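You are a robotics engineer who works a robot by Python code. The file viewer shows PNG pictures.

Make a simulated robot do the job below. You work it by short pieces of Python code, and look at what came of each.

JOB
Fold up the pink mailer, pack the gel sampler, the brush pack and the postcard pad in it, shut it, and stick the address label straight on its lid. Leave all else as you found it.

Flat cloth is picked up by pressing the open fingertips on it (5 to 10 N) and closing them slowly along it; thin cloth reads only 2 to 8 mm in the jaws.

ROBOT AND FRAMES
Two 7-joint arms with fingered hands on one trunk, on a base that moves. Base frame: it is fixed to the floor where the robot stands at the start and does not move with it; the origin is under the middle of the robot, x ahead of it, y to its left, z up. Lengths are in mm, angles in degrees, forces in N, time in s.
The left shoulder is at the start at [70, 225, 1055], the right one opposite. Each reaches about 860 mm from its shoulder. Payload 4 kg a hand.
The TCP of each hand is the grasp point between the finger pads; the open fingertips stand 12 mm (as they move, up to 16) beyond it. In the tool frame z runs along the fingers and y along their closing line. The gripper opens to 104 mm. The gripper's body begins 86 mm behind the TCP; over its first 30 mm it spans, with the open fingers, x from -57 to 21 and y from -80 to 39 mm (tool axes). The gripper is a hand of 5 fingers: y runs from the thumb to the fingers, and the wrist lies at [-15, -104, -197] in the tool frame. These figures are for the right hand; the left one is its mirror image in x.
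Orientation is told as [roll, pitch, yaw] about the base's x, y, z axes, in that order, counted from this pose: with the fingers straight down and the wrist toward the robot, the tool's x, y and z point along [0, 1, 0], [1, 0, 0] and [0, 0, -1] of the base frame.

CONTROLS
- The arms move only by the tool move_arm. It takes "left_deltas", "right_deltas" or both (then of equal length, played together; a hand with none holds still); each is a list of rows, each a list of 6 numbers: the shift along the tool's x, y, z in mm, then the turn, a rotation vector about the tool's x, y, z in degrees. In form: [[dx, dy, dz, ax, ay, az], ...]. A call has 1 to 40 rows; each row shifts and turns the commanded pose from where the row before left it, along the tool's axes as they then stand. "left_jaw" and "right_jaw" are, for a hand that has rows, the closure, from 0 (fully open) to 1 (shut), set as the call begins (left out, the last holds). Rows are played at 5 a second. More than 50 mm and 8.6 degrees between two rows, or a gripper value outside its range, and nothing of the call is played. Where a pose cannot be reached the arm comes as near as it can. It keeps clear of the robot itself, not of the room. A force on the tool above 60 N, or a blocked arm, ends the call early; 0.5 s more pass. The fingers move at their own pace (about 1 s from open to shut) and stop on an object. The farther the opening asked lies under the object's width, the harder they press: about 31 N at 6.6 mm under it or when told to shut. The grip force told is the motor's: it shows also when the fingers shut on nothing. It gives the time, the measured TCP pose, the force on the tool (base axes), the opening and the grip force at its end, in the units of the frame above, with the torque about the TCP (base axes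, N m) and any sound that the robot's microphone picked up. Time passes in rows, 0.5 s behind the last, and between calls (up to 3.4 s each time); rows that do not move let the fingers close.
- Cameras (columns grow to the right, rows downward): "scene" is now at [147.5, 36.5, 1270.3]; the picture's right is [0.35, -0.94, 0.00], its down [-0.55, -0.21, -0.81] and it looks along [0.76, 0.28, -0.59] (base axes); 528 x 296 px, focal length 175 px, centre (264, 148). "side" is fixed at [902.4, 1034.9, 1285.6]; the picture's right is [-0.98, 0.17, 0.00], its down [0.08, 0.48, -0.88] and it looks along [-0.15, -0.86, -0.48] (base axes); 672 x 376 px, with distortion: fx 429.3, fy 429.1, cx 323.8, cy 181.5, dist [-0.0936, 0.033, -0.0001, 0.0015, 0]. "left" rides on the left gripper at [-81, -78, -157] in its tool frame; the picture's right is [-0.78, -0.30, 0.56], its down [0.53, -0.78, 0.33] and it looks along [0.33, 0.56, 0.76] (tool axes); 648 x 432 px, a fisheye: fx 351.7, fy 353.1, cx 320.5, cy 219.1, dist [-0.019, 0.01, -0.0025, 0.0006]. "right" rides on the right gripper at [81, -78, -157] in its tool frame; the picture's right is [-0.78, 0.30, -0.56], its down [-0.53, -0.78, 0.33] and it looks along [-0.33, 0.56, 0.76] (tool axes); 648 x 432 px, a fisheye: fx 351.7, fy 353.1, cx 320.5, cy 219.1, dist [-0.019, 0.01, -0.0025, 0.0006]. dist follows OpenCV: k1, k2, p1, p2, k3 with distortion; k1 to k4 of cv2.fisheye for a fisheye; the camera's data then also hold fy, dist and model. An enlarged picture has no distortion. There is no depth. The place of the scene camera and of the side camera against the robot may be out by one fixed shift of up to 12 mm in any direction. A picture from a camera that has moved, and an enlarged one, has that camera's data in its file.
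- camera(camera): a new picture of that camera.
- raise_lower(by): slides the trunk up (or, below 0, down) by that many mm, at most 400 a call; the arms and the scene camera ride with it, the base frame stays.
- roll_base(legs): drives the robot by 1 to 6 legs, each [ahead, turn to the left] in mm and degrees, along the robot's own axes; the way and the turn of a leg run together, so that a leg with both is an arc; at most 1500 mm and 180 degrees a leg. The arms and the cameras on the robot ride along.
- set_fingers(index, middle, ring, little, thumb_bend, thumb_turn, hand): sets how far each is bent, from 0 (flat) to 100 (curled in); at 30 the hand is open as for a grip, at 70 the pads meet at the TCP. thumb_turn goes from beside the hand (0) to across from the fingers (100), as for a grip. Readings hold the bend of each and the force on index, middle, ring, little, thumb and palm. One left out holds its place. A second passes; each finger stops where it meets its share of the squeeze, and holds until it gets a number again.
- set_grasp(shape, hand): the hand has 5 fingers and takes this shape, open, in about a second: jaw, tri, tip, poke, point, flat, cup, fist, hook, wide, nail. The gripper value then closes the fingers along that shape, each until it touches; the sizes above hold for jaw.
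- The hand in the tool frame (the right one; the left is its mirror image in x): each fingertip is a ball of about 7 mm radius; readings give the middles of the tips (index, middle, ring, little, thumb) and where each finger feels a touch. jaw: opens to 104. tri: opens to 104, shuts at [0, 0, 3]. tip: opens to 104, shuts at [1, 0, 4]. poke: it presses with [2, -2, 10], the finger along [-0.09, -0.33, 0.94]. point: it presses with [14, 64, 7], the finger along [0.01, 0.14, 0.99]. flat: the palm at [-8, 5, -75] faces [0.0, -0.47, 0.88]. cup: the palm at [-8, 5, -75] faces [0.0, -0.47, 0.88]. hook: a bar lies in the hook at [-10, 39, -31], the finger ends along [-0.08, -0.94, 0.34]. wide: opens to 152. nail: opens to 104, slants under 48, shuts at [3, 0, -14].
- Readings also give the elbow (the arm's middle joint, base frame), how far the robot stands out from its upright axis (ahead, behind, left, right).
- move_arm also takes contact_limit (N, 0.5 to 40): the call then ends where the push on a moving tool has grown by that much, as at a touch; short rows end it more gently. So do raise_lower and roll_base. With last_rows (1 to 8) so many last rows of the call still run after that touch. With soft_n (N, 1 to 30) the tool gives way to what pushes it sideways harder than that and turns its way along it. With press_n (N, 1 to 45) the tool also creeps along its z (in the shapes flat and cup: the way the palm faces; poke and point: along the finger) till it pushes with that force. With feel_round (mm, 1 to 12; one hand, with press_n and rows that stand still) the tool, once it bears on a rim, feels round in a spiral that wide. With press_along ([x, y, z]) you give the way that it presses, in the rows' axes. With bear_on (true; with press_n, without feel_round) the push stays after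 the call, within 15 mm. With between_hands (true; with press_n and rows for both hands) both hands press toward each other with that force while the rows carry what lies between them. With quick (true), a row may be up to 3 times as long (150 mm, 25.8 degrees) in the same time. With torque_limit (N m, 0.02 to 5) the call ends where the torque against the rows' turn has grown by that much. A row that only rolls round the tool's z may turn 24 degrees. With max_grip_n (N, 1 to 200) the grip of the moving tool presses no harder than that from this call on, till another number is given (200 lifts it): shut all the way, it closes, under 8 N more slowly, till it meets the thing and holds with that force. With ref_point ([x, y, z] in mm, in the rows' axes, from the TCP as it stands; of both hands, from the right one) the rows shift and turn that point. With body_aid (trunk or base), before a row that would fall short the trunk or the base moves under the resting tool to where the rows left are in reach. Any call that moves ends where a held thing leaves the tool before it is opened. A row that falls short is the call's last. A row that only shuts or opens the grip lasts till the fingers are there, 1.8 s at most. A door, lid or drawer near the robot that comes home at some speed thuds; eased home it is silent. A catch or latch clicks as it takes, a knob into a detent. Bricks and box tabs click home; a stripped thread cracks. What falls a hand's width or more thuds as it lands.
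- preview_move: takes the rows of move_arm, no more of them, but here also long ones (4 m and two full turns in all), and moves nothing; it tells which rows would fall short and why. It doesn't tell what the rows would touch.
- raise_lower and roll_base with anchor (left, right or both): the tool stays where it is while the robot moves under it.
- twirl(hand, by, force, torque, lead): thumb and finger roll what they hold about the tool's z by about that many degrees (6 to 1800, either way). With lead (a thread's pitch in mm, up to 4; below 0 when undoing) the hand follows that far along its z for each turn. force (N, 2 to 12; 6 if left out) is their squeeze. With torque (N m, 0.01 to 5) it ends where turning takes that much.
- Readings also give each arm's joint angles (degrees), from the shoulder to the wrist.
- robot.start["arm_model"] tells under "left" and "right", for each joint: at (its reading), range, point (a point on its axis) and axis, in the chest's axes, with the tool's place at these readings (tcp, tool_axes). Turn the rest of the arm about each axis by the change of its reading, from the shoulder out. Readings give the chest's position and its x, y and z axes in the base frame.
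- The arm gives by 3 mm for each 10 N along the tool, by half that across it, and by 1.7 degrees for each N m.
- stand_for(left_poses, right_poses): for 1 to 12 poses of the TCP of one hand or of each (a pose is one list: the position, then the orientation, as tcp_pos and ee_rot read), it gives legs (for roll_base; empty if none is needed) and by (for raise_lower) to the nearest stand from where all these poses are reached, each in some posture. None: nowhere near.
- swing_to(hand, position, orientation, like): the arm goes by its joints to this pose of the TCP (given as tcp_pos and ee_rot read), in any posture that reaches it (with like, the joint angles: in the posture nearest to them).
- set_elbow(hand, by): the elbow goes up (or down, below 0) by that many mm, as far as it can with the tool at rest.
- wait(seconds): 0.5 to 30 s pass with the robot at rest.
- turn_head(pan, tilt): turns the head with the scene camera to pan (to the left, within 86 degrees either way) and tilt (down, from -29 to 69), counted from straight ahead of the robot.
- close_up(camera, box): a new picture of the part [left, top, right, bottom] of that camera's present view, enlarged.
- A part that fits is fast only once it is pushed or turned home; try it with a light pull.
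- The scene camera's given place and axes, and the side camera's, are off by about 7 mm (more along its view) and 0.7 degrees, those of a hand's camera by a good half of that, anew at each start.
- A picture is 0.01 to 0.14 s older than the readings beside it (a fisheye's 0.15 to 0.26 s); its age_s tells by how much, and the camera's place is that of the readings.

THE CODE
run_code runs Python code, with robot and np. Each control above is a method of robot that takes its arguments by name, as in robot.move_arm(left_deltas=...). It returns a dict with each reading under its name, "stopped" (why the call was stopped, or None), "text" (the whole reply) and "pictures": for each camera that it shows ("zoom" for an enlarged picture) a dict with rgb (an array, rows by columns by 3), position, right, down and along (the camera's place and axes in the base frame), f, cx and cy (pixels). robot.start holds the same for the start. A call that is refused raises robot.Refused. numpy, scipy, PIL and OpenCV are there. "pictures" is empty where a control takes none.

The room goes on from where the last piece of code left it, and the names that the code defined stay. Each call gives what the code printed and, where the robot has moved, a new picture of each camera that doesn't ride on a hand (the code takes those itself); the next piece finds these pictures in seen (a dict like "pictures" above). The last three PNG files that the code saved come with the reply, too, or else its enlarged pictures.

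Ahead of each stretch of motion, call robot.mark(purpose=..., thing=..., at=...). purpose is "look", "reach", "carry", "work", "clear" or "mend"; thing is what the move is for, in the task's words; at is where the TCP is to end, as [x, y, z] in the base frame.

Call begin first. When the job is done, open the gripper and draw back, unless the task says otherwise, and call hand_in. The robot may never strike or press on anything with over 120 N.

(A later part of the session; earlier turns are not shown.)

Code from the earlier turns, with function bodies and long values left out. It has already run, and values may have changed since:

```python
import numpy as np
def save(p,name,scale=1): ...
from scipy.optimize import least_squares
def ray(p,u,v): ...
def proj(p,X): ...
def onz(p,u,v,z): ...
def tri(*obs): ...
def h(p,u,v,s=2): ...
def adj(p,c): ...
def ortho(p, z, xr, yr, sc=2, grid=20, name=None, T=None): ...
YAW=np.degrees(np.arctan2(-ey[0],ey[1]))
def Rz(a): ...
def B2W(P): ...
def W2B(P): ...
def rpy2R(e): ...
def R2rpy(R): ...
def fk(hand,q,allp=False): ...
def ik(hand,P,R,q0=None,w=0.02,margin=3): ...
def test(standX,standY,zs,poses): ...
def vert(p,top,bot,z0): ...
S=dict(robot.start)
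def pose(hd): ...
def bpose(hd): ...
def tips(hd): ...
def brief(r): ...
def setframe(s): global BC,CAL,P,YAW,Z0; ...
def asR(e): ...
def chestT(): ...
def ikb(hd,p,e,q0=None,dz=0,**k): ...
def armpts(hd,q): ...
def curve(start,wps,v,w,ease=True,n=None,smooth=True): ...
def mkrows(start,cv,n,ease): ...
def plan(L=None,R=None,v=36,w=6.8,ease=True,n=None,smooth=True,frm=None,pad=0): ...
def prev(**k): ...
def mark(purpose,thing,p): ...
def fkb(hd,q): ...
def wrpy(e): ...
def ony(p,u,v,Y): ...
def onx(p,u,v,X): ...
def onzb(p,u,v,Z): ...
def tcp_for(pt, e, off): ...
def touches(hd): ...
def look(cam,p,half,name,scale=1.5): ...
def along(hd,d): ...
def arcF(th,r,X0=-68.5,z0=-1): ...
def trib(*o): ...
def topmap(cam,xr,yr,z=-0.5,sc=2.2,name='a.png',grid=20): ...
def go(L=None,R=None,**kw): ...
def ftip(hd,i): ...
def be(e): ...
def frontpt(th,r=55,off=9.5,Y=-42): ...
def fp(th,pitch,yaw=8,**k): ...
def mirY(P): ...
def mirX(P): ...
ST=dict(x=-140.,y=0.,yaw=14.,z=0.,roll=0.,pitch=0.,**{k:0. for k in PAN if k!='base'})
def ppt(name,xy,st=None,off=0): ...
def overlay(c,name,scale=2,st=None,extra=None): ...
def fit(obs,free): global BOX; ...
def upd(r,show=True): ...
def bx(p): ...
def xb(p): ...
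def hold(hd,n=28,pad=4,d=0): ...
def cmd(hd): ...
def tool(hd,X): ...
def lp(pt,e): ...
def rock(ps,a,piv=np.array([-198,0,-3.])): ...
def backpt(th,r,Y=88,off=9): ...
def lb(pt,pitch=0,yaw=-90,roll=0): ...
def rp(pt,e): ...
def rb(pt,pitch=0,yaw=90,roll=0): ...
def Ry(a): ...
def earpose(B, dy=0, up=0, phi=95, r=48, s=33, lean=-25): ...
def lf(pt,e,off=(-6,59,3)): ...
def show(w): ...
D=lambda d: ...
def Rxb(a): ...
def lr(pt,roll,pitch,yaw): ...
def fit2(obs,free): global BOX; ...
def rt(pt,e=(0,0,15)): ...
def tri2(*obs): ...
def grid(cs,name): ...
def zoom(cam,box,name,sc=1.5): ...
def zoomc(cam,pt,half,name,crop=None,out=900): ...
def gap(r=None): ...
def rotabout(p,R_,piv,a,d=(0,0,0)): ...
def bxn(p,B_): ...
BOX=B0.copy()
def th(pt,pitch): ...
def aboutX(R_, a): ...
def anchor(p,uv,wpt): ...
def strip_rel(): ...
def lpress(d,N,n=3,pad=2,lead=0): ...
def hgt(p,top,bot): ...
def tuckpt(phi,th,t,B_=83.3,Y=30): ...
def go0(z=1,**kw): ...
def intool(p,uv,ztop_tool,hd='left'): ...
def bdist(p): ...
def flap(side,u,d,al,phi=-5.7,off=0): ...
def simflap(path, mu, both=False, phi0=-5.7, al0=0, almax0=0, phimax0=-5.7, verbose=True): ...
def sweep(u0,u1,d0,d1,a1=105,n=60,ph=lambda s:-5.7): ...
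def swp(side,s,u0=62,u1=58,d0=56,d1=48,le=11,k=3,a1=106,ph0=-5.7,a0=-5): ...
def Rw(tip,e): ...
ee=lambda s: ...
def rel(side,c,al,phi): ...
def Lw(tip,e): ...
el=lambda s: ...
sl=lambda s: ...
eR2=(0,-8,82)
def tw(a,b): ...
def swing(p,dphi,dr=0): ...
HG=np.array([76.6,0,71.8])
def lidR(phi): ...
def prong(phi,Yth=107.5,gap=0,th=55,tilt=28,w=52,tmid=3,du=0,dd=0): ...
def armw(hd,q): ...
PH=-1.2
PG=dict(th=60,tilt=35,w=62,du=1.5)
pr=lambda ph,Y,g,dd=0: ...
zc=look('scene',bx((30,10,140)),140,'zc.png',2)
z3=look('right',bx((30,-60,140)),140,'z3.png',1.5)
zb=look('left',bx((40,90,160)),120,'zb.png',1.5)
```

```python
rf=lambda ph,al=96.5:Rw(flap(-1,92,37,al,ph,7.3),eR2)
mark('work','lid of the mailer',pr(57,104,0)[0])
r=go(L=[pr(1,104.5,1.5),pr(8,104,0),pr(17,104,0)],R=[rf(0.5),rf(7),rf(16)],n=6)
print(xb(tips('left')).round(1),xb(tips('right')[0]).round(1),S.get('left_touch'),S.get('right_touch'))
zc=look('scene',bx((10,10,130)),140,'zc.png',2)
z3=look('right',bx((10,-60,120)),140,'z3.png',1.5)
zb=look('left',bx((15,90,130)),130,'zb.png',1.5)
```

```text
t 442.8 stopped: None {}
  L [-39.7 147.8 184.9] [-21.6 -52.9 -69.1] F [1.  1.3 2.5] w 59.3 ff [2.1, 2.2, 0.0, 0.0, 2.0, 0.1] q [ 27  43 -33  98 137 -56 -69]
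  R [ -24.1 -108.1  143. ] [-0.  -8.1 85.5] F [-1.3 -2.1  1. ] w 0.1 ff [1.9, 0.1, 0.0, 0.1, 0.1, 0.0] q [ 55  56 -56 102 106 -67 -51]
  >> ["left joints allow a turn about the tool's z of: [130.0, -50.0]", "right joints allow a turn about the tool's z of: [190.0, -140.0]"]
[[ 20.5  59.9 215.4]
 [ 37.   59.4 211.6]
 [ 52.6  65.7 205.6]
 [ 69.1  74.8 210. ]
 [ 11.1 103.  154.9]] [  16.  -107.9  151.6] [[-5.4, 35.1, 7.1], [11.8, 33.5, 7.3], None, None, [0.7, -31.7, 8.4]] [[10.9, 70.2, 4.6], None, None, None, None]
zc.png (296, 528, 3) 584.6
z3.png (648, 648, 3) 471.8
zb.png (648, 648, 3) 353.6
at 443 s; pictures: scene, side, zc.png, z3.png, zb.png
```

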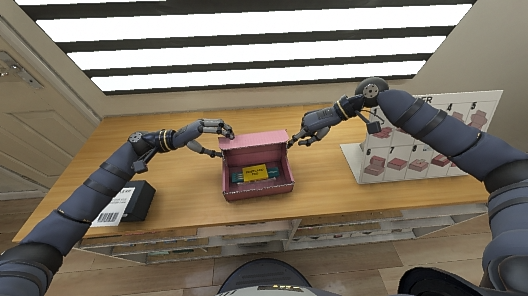

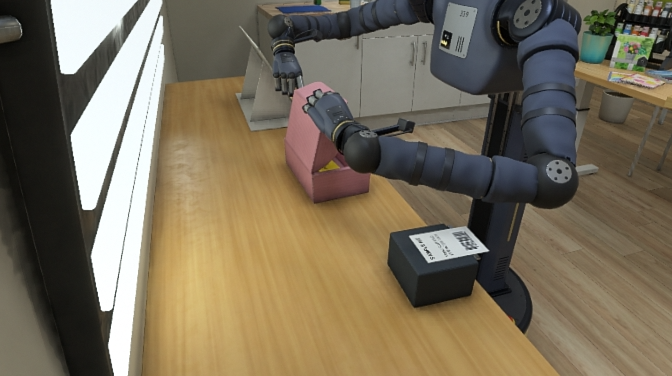

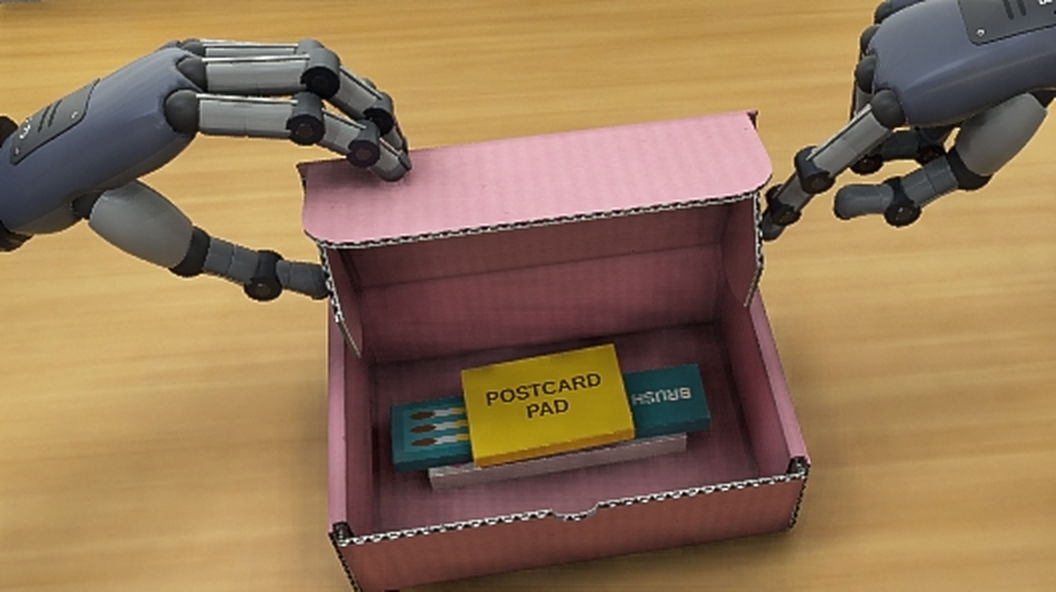

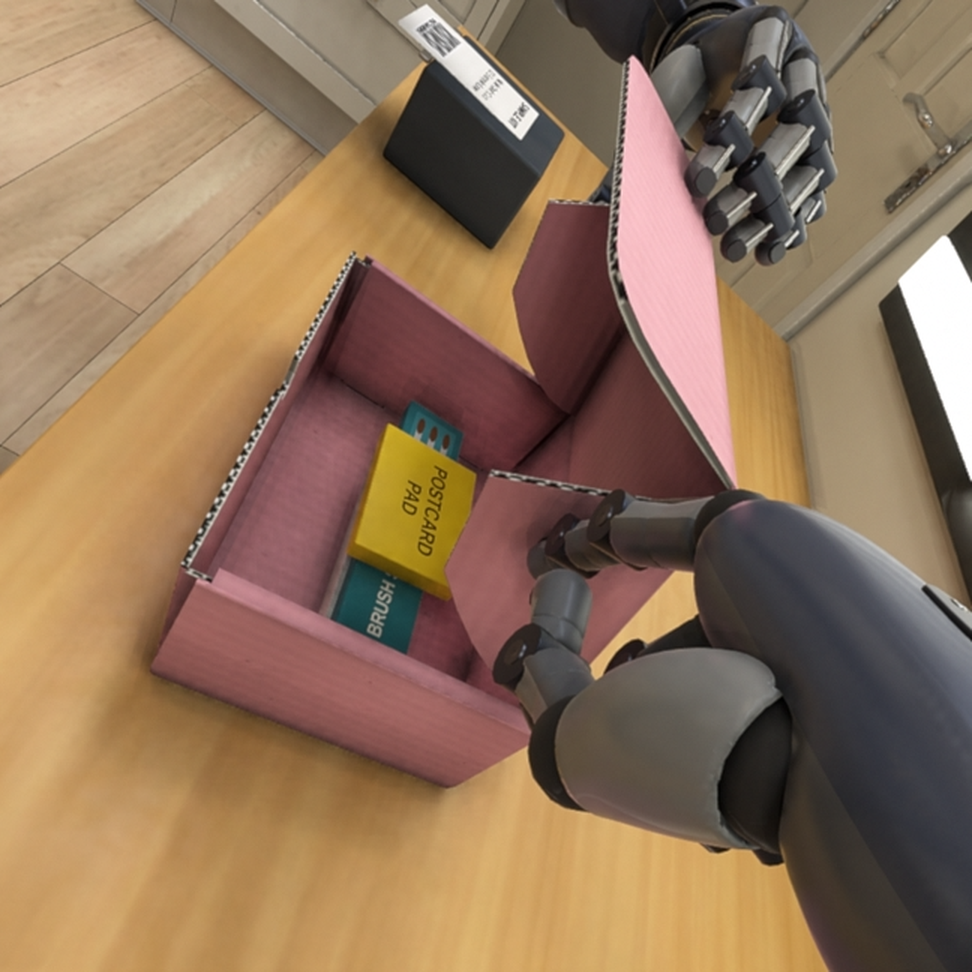

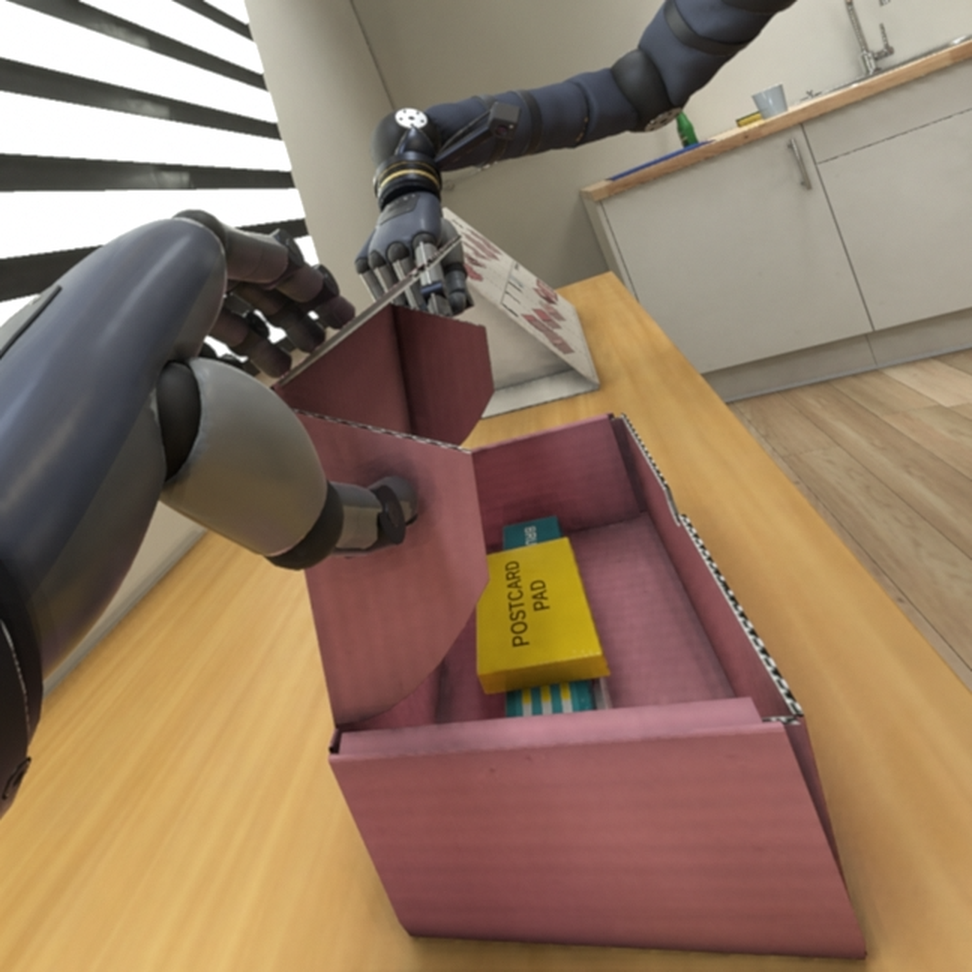

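```python
def boxfit(obs):
    P=np.array([onzb(*o,-2.5)[:2] for _,o in obs]); M=np.array([{'FL':(-69,111.5),'RL':(69,111.5),'FR':(-69,-111.5),'RR':(69,-111.5)}[k] for k,_ in obs])
    f=lambda x:(M@Rz(x[2])[:2,:2].T+x[:2]-P).ravel(); s=least_squares(f,[-55,62,3.]); print('box',s.x.round(1),s.fun.round(1)); return s.x
b=boxfit([('FL',h(zb,865,954,1.5)),('RL',h(zb,411,935,1.5)),('FR',h(z3,151,671,1.5)),('RR',h(z3,448,787,1.5))])
print('F L',tw(h(zb,802,716,1.5),h(z3,354,252,1.5)),'F R',tw(h(zb,624,415,1.5),h(z3,181,567,1.5)))
print('L top',tw(h(zb,471,451,1.5),h(z3,549,202,1.5)),'L bot',tw(h(zb,488,579,1.5),h(z3,513,291,1.5)))
print('R top',tw(h(z3,491,473,1.5),h(zb,485,326,1.5)),'R bot',tw(h(z3,446,570,1.5),h(zb,493,391,1.5)))
print('lid L',tw(h(zb,272,387,1.5),h(zc,299,163,2)),'lid R',tw(h(z3,737,487,1.5),h(zc,756,112,2)))
```

```text
box [-55.2  57.9   3.4] [-0.6  4.9 -1.1  2.4  0.9 -2.9  0.8 -4.4]
F L (array([-78.4, 102.1,  73.8]), [1.9, 1.9]) F R (array([ -74.5, -114.8,   74.2]), [2.1, 2.1])
L top (array([-17.7,  87.4, 160.5]), [2.1, 2.1]) L bot (array([ -7.2,  88.9, 117. ]), [2.2, 2.2])
R top (array([-14.5, -98.4, 161.4]), [2.5, 2.5]) R bot (array([ -3.7, -99.3, 117.8]), [2.5, 2.5])
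lid L (array([ 36.5, 101.2, 206. ]), [1.5, 1.5]) lid R (array([ 39.5, -98.7, 204.3]), [2.4, 2.4])
at 443 s; pictures: none, as the robot has not moved
```

```python
HG=np.array([74.5,0,71.8])
def flap(side,u,d,al,phi=-5.7,off=0):
    ph=np.radians(phi); a=np.radians(al)
    U=np.array([-np.sin(ph),0,np.cos(ph)]); N=np.array([-np.cos(ph),0,-np.sin(ph)]); Yv=np.array([0,side,0.])
    return HG+u*U+(102+d*np.cos(a)+off*np.sin(a))*Yv+(d*np.sin(a)-off*np.cos(a))*N
rf=lambda ph,al=95.5:Rw(flap(-1,93,35,al,ph,7.3),eR2)
r=go(L=[pr(28,104.5,0),pr(40,104.5,0)],R=[rf(27),rf(39)],n=6)
print(xb(tips('left')).round(1),xb(tips('right')[0]).round(1),S.get('left_touch'),S.get('right_touch'),W2B(S['left_elbow']).round(0))
zc=look('scene',bx((0,10,110)),140,'zc.png',2)
z3=look('right',bx((0,-60,100)),140,'z3.png',1.5)
zb=look('left',bx((0,90,100)),130,'zb.png',1.5)
```

```text
t 444.7 stopped: None {}
  L [-83.  144.2 153.2] [  17.   -54.  -100.9] F [-1.4  2.3  3. ] w 61.2 ff [0.8, 2.2, 0.0, 0.1, 1.8, 0.0] q [ 14  43 -26 106 133 -57 -93]
  R [ -53.  -109.7  112.3] [-0.1 -8.1 85. ] F [-1.  -1.6  0.2] w 96.2 ff [1.9, 0.1, 0.1, 0.0, 0.1, 0.1] q [ 51  60 -58 107 105 -61 -51]
  >> ["left joints allow a turn about the tool's z of: [130.0, -90.0]", "right joints allow a turn about the tool's z of: [180.0, -150.0]"]
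[[-36.   57.3 182.5]
 [-18.7  57.5 183.8]
 [ -0.9  64.  185.1]
 [ 12.1  73.3 195.6]
 [-18.7 102.7 120.4]] [ -13.  -108.8  121.4] [[-5.7, 34.7, 6.2], [10.5, 34.0, 6.9], None, None, [1.0, -34.0, 7.6]] [[12.7, 69.7, -1.6], None, None, None, None] [-357.  512.  153.]
zc.png (296, 528, 3) 596.1
z3.png (648, 648, 3) 470.5
zb.png (648, 648, 3) 366.8
at 445 s; pictures: scene, side, zc.png, z3.png, zb.png
```

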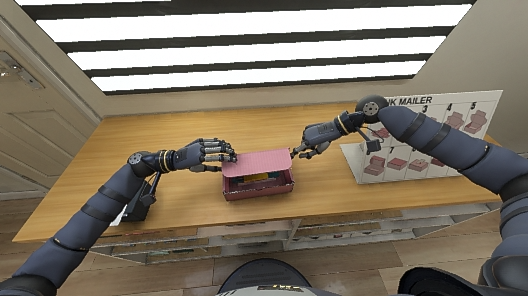

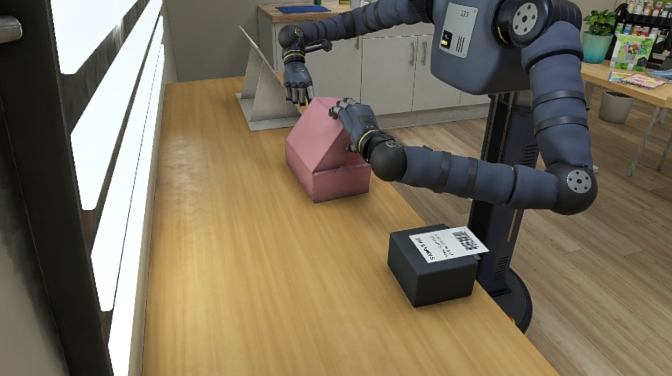

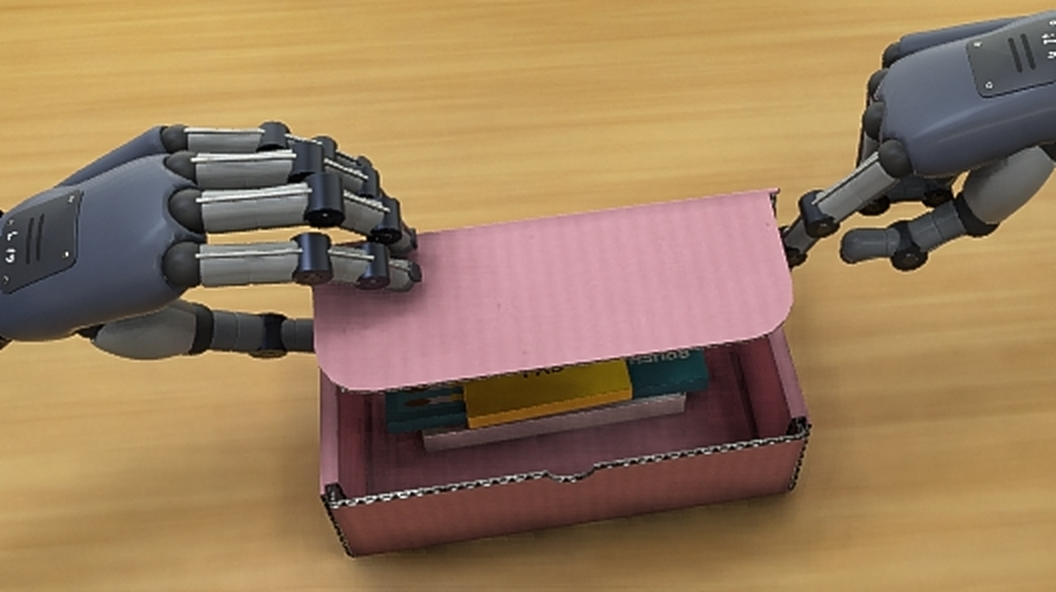

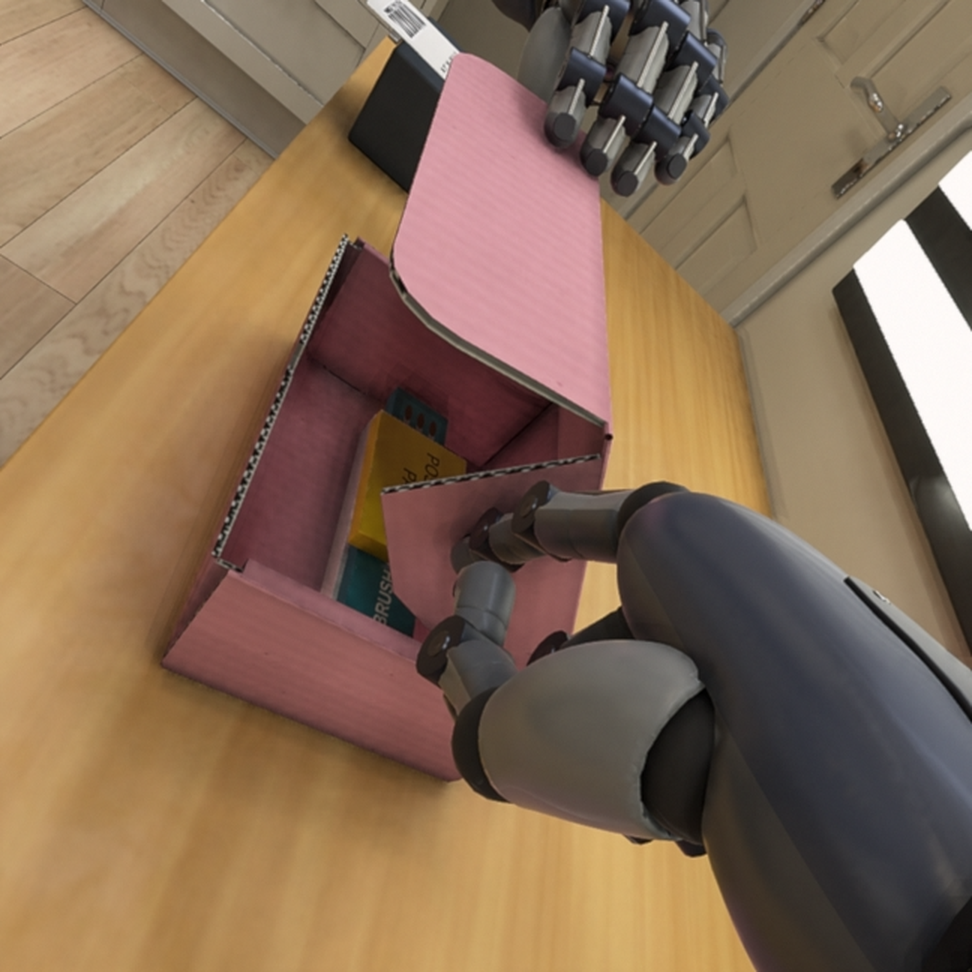

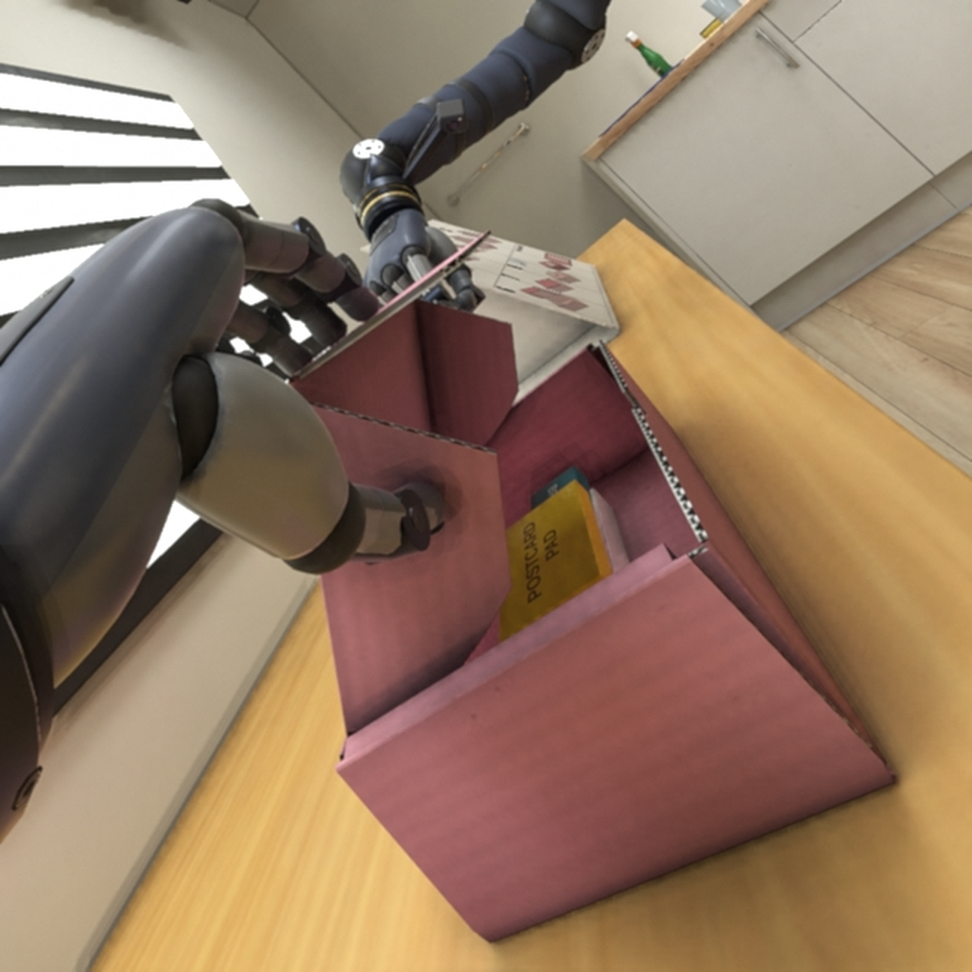

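```python
def pinch(phi,th,t=45,w=84,gap=0,tg=0,Y=-8,yaw=0):
    a=np.radians(th); T=np.array([133.5,0.])+t*np.array([np.cos(a),np.sin(a)])+(8.3+tg)*np.array([np.sin(a),-np.cos(a)])
    Lw_=w+14.5; dd=T[1]+8.3+gap; du=np.sqrt(Lw_**2-dd**2); y=np.array([-du,0,-dd])/Lw_; z=np.array([y[2],0,-y[0]]); x=np.array([0,1.,0])
    o=np.array([T[0],Y,T[1]])+(w/2+7.5)*y-3.5*z; M=lidR(phi); Rb=M@np.array([x,y,z]).T
    assert np.linalg.det(Rb)>0.99
    return bx(HG+M@o),Rz(BOX[2])@Rb
for a in[(50,52,45,84,10,10),(50,55),(52,97),(62,97),(68,96)]:
    p,Rr=pinch(*a); print(a,xb(p).round(0),np.round(R2rpy(Rr),0),'thumb',xb(p+Rr@[0,-49.5,3.5]).round(0),'fing',xb(p+Rr@[0,49,3.5]).round(0),ikb('right',p,Rr)[0].round(0))
pH,RH=pinch(50,52,45,84,22,22)
RW=[rf(47),Rw((-22,-124,112),eR2),Rw((-18,-135,165),(0,-2,66)),(bx((-36,-100,200)),be((0,8,32))),(pH+[0,-14,8],Rz(6)@RH)]
dr=plan(R=RW,n=16)['right_deltas']; dl=plan(L=[pr(48,105,0),pr(51,114,0)],n=5)['left_deltas']; dl=dl+[[0]*6]*(len(dr)-len(dl))
print(robot.preview_move(left_deltas=dl,right_deltas=dr)['text'])
```

```text
(50, 52, 45, 84, 10, 10) [-27.  -8. 157.] [ 0. 14.  3.] thumb [-76.  -8. 166.] fing [ 20.  -8. 142.] [  61.   18.  -64.  118.   47. -112.   76.]
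(50, 55) [-25.  -8. 144.] [-0. 16.  3.] thumb [-73.  -8. 154.] fing [ 21.  -8. 127.] [  58.   18.  -63.  117.   45. -112.   74.]
(52, 97) [-11.  -8. 119.] [0. 5. 3.] thumb [-61.  -8. 120.] fing [ 37.  -8. 111.] [  45.   16.  -59.  121.   22. -111.   64.]
(62, 97) [-18.  -8. 103.] [ 0. -5.  3.] thumb [-67.  -8.  95.] fing [ 31.  -8. 104.] [  34.   15.  -59.  126.    2. -107.   58.]
(68, 96) [-22.  -8.  94.] [  0. -11.   3.] thumb [-70.  -8.  81.] fing [ 27.  -8. 100.] [  26.   15.  -59.  128.  -10. -102.   55.]
every row is in reach
left fingertips at the last pose, as now bent (base frame): [[676.0, 133.0, 920.0], [691.0, 137.0, 926.0], [707.0, 147.0, 929.0], [716.0, 157.0, 943.0], [695.0, 183.0, 864.0]]
right fingertips at the last pose, as now bent (base frame): [[771.0, 80.0, 930.0], [724.0, 41.0, 1000.0], [726.0, 27.0, 1006.0], [730.0, 15.0, 1010.0], [746.0, 77.0, 963.0]]
at 445 s; pictures: scene, side
```

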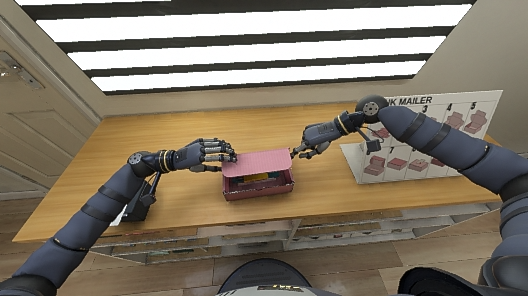

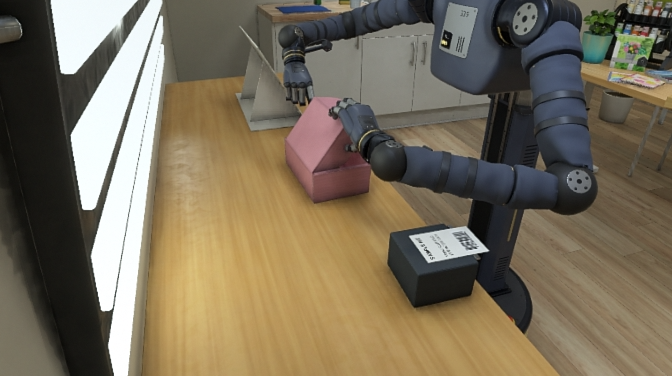

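```python
RW=[rf(47),Rw((-22,-124,112),eR2),Rw((-18,-136,168),(0,-2,66)),(bx((-36,-100,204)),be((0,8,32))),(pH+[0,-10,14],Rz(4)@RH)]
dr=plan(R=RW,n=16)['right_deltas']; dl=plan(L=[pr(47,105,0),pr(50.5,113,0)],n=5)['left_deltas']; dl=dl+[[0]*6]*(len(dr)-len(dl))
mark('reach','tuck flap of the mailer',pinch(50,55)[0])
r=robot.move_arm(left_deltas=dl,right_deltas=dr); upd(r)
r=robot.set_grasp(shape='jaw',hand='right'); upd(r)
print(xb(tips('left')).round(1),xb(tips('right')).round(1),S.get('left_touch'),W2B(S['left_elbow']).round(0))
zs=look('side',bx((0,10,110)),140,'zs.png',1.5)
z3=look('right',bx((-30,0,110)),140,'z3.png',1.5)
zb=look('left',bx((-20,70,100)),130,'zb.png',1.5)
```

```text
t 448.3 stopped: None {}
  L [-96.8 153.9 132.1] [  33.   -50.1 -114. ] F [-0.9 -0.3  3.9] w 62.1 ff [1.4, 2.2, 0.1, 0.1, 0.4, 0.0] q [   9   43  -23  107  132  -60 -106]
  R [-80.8  43.9 184.6] [-0.1 11.4  6.6] F [-0.1  1.6  0.1] w 96.2 ff [0.0, 0.0, 0.1, 0.1, 0.0, 0.0] q [  76   24  -75  122   58 -102   82]
t 449.2 stopped: None {}
  L [-96.7 153.9 132.3] [  33.1  -50.  -114. ] F [-1.  -0.7  3.7] w 61.5 ff [1.3, 2.1, 0.0, 0.1, 0.4, 0.0] q [   9   43  -23  107  132  -60 -106]
  R [-81.2  43.5 184.6] [-0.  11.4  6.7] F [ 0.5 -1.2 -0.3] w 96.3 ff [0.0, 0.1, 0.0, 0.0, 0.0, 0.0] q [  76   25  -74  122   58 -102   81]
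[[-54.5  67.7 158.8]
 [-38.   67.2 164.9]
 [-20.5  74.1 167.9]
 [ -9.6  83.3 180.6]
 [-25.5 112.5 102.7]] [[ 28.3  -8.1 169.8]
 [ 25.3 -25.8 169.1]
 [ 25.3 -42.3 171.2]
 [ 23.1 -56.7 189.3]
 [-81.8 -19.9 192.8]] [[-6.7, 35.3, 7.5], [11.1, 35.5, 7.4], None, None, [0.0, -32.9, 8.8]] [-378.  511.  151.]
zs.png (378, 672, 3) 1392.4
z3.png (648, 648, 3) 402.9
zb.png (648, 648, 3) 397.9
at 451 s; pictures: scene, side, zs.png, z3.png, zb.png
```

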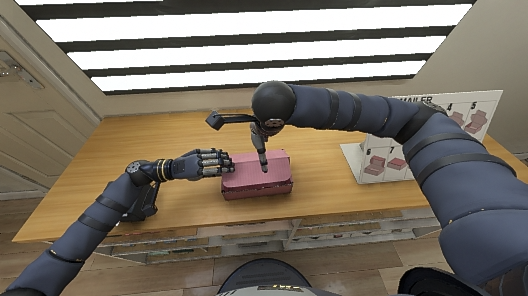

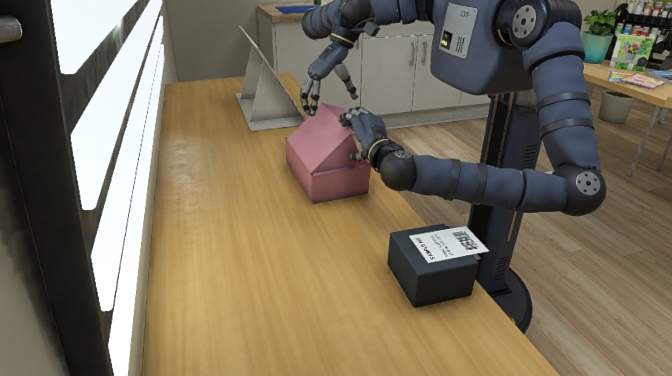

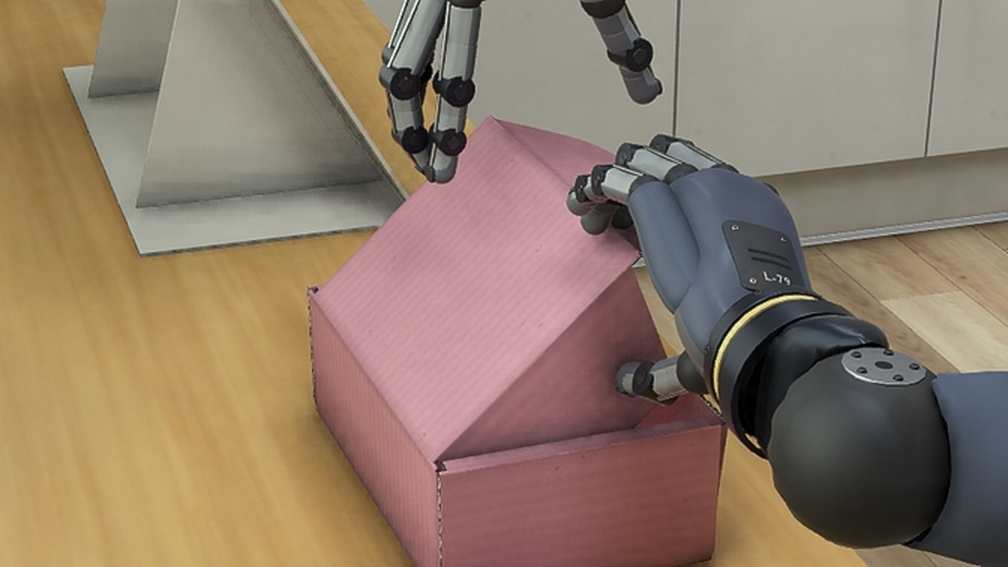

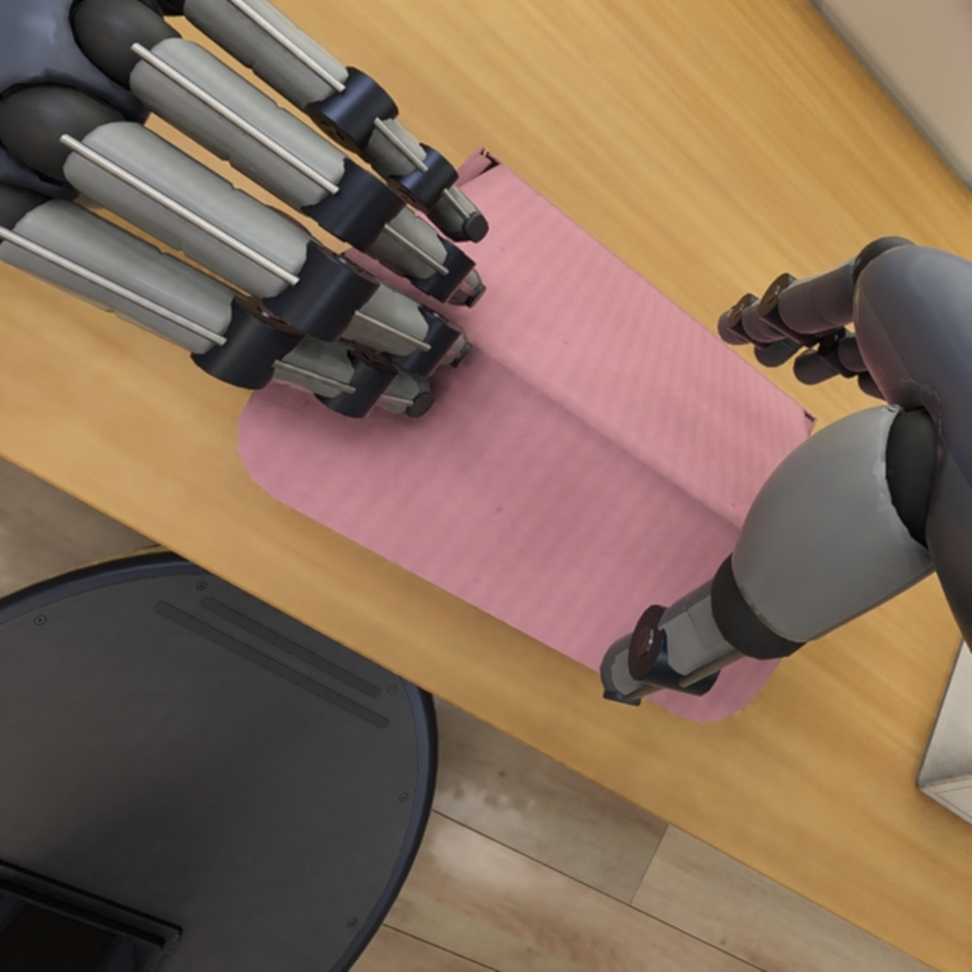

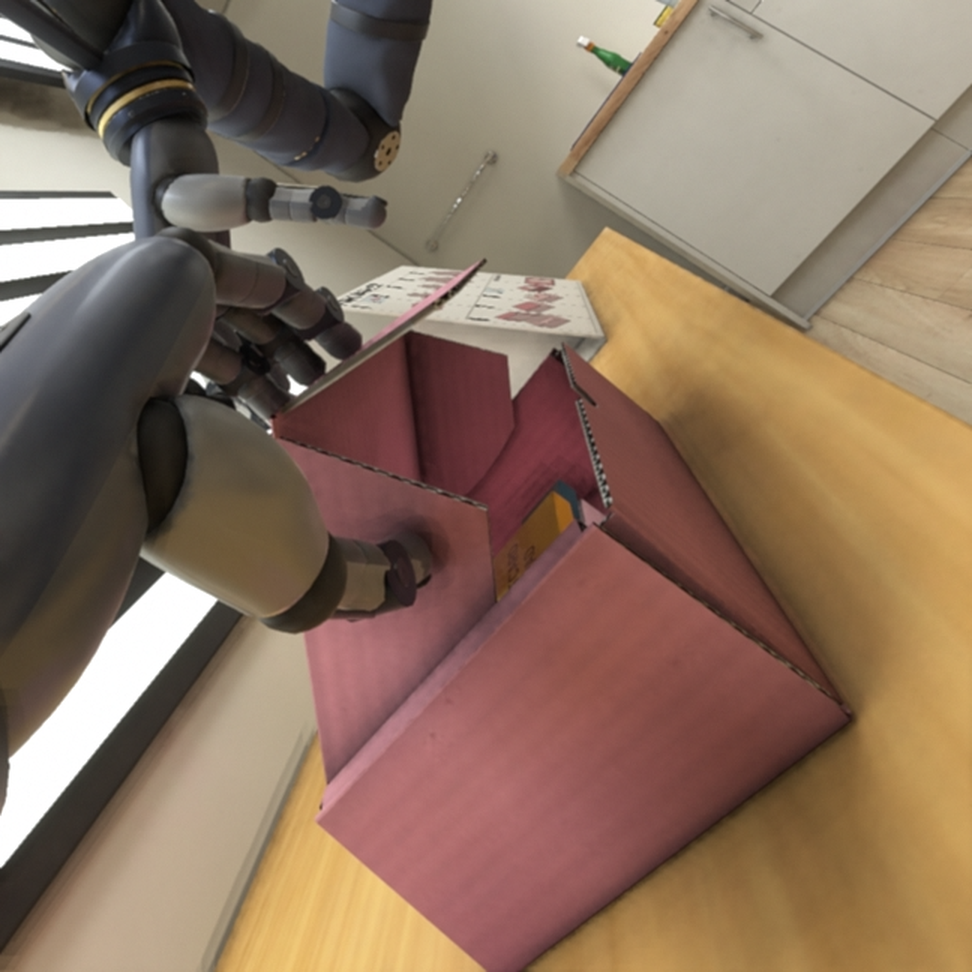

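```python
print('lid L',tw(h(zb,274,418,1.5),h(zs,641,256,1.5)),'lid R',tw(h(zb,407,333,1.5),h(zs,492,117,1.5)))
print('hinge L',tw(h(zb,322,806,1.5),h(zs,438,466,1.5)),tw(h(z3,484,150,1.5),h(zs,438,466,1.5)),'hinge R',tw(h(z3,815,418,1.5),h(zs,310,288,1.5)))
def onYb(o,Y):
    a,d=ray(*o); a=xb(W2B(a)); d=(Rz(-YAW)@d)@Rz(BOX[2]); return (a+d*(Y-a[1])/d[1]).round(1)
for Y in(102,104): print(Y,'lid',onYb(h(zb,274,418,1.5),Y),'flap corner',onYb(h(zb,487,507,1.5),Y+1))
for Y in(108,112): print(Y,'F top',onYb(h(zb,607,510,1.5),Y),'bottom',onYb(h(zb,851,714,1.5),Y),'hinge',onYb(h(zb,322,806,1.5),Y))
print('tuck tip',onYb(h(zb,485,261,1.5),85))
print('bottom FL',xb(onzb(*h(zb,851,714,1.5),-2.5)),xb(onzb(*h(zs,713,560,1.5),-2.5)),'RR',xb(onzb(*h(zs,315,408,1.5),-2.5)))
print('R lid line',[xb(onzb(*h(z3,*uv,1.5),72.5)).round(1) for uv in[(503,164),(806,413)]])
print('R crease',[xb(onzb(*h(z3,*uv,1.5),158)).round(1) for uv in[(480,347),(740,527)]],'tip',[xb(onzb(*h(z3,*uv,1.5),136)).round(1) for uv in[(270,493),(600,669)]])
```

```text
lid L (array([-31.8, 104.3, 157.7]), [0.1, 0.1]) lid R (array([-29.5, -97.4, 154.6]), [5.1, 5.1])
hinge L (array([ 68.6, 108.8,  71.5]), [0.6, 0.6]) (array([ 70.8, 113.8,  73.9]), [0.6, 0.6]) hinge R (array([  70.5, -106.9,   72.7]), [0.7, 0.7])
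102 lid [-30.5 102.  158.1] flap corner [-50.2 103.   92.5]
104 lid [-31.6 104.  157.8] flap corner [-51. 105.  93.]
108 F top [-71.9 108.   70.3] bottom [-66.5 108.   -3.7] hinge [ 69.1 108.   71.8]
112 F top [-73.2 112.   71.8] bottom [-67.9 112.   -0.3] hinge [ 64.4 112.   73.3]
tuck tip [-104.9   85.   134.1]
bottom FL [-67.01 109.41  -2.5 ] [-68.61 118.52  -2.5 ] RR [  69.82 -110.93   -2.5 ]
R lid line [array([ 72.6, 103.9,  72.5]), array([  70.2, -100.9,   72.5])]
R crease [array([-27. ,  60.6, 158. ]), array([-27.4, -47.2, 158. ])] tip [array([-89.8,  80.6, 136. ]), array([-89.7, -34.6, 136. ])]
at 451 s; pictures: none, as the robot has not moved
```

```python
HG=np.array([73,0,72.])
wp=[pinch(50.5,58,45,84,4,5),pinch(51,62,45,84,0,0),pinch(52.3,74),pinch(53.7,86),pinch(55,98)]
prev(R=wp+[pinch(62,98),pinch(68,97)])
```

```text
5 rows: every row is in reach
right fingertips at the last pose, as now bent (base frame): [[774.0, 80.0, 866.0], [779.0, 64.0, 865.0], [782.0, 47.0, 869.0], [779.0, 31.0, 888.0], [663.0, 53.0, 844.0]]
at 453 s; pictures: scene, side
```

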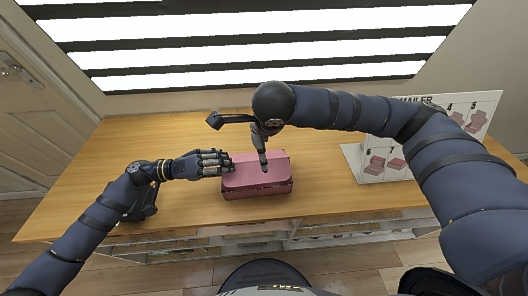

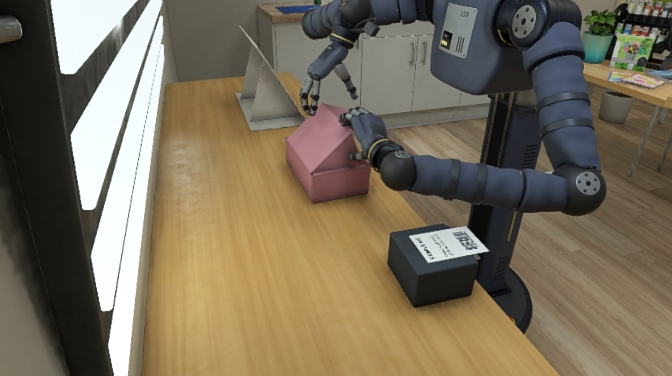

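```python
mark('work','tuck flap of the mailer',wp[-1][0])
r=go(R=wp,n=10,right_jaw=0.19)
print(xb(tips('right')).round(1),S.get('right_touch'),S.get('left_touch'))
zs=look('side',bx((0,10,100)),140,'zs.png',1.5)
z3=look('right',bx((-30,0,100)),130,'z3.png',1.5)
zb=look('left',bx((-45,70,100)),110,'zb.png',1.5)
```

```text
t 455.1 stopped: stopped in row 8 (left hand): the held thing left the tool; the commanded pose is now the measured one {}
  L [-94.1 154.5 132.2] [  32.8  -49.8 -113.8] F [ 0.2 -0.  -0.3] w 61.4 ff [0.1, 0.0, 0.0, 0.0, 0.0, 0.0] q [   9   43  -23  107  132  -60 -106]
  R [-79.9  52.8 133.8] [-0.2  8.5  3. ] F [-1.7  0.1  1.4] w 84.6 ff [0.0, 1.4, 0.0, 0.0, 2.4, 0.1] q [  71   23  -80  121   46 -100   87]
  >> ["right joints allow a turn about the tool's z of: [90.0, -240.0]", 'stopped in row 8 (left hand): the held thing left the tool; the commanded pose is now the measured one']
t 455.9 stopped: None {}
  L [-94.5 154.4 132.4] [  32.8  -49.8 -113.8] F [-0.9 -0.4 -0.5] w 61.7 ff [0.0, 0.1, 0.0, 0.0, 0.1, 0.0] q [   9   43  -23  107  132  -60 -106]
  R [-68.5  54.9 117.6] [0.1 1.8 3.1] F [-1.7 -0.3  4.1] w 81.4 ff [0.0, 2.4, 0.1, 0.0, 3.2, 0.0] q [ 69  24 -85 123  36 -98  88]
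  >> ["right joints allow a turn about the tool's z of: [80.0, -250.0]"]
[[ 38.8  -1.3 110.7]
 [ 32.4 -17.9 113.4]
 [ 31.9 -34.2 115.1]
 [ 32.2 -49.2 130.2]
 [-59.8  -6.8 116.1]] [None, [-11.7, 46.7, 11.5], None, None, [-0.2, -41.4, 6.6]] None
zs.png (378, 672, 3) 1399.0
z3.png (648, 648, 3) 331.0
zb.png (648, 648, 3) 449.0
at 456 s; pictures: scene, side, zs.png, z3.png, zb.png
```

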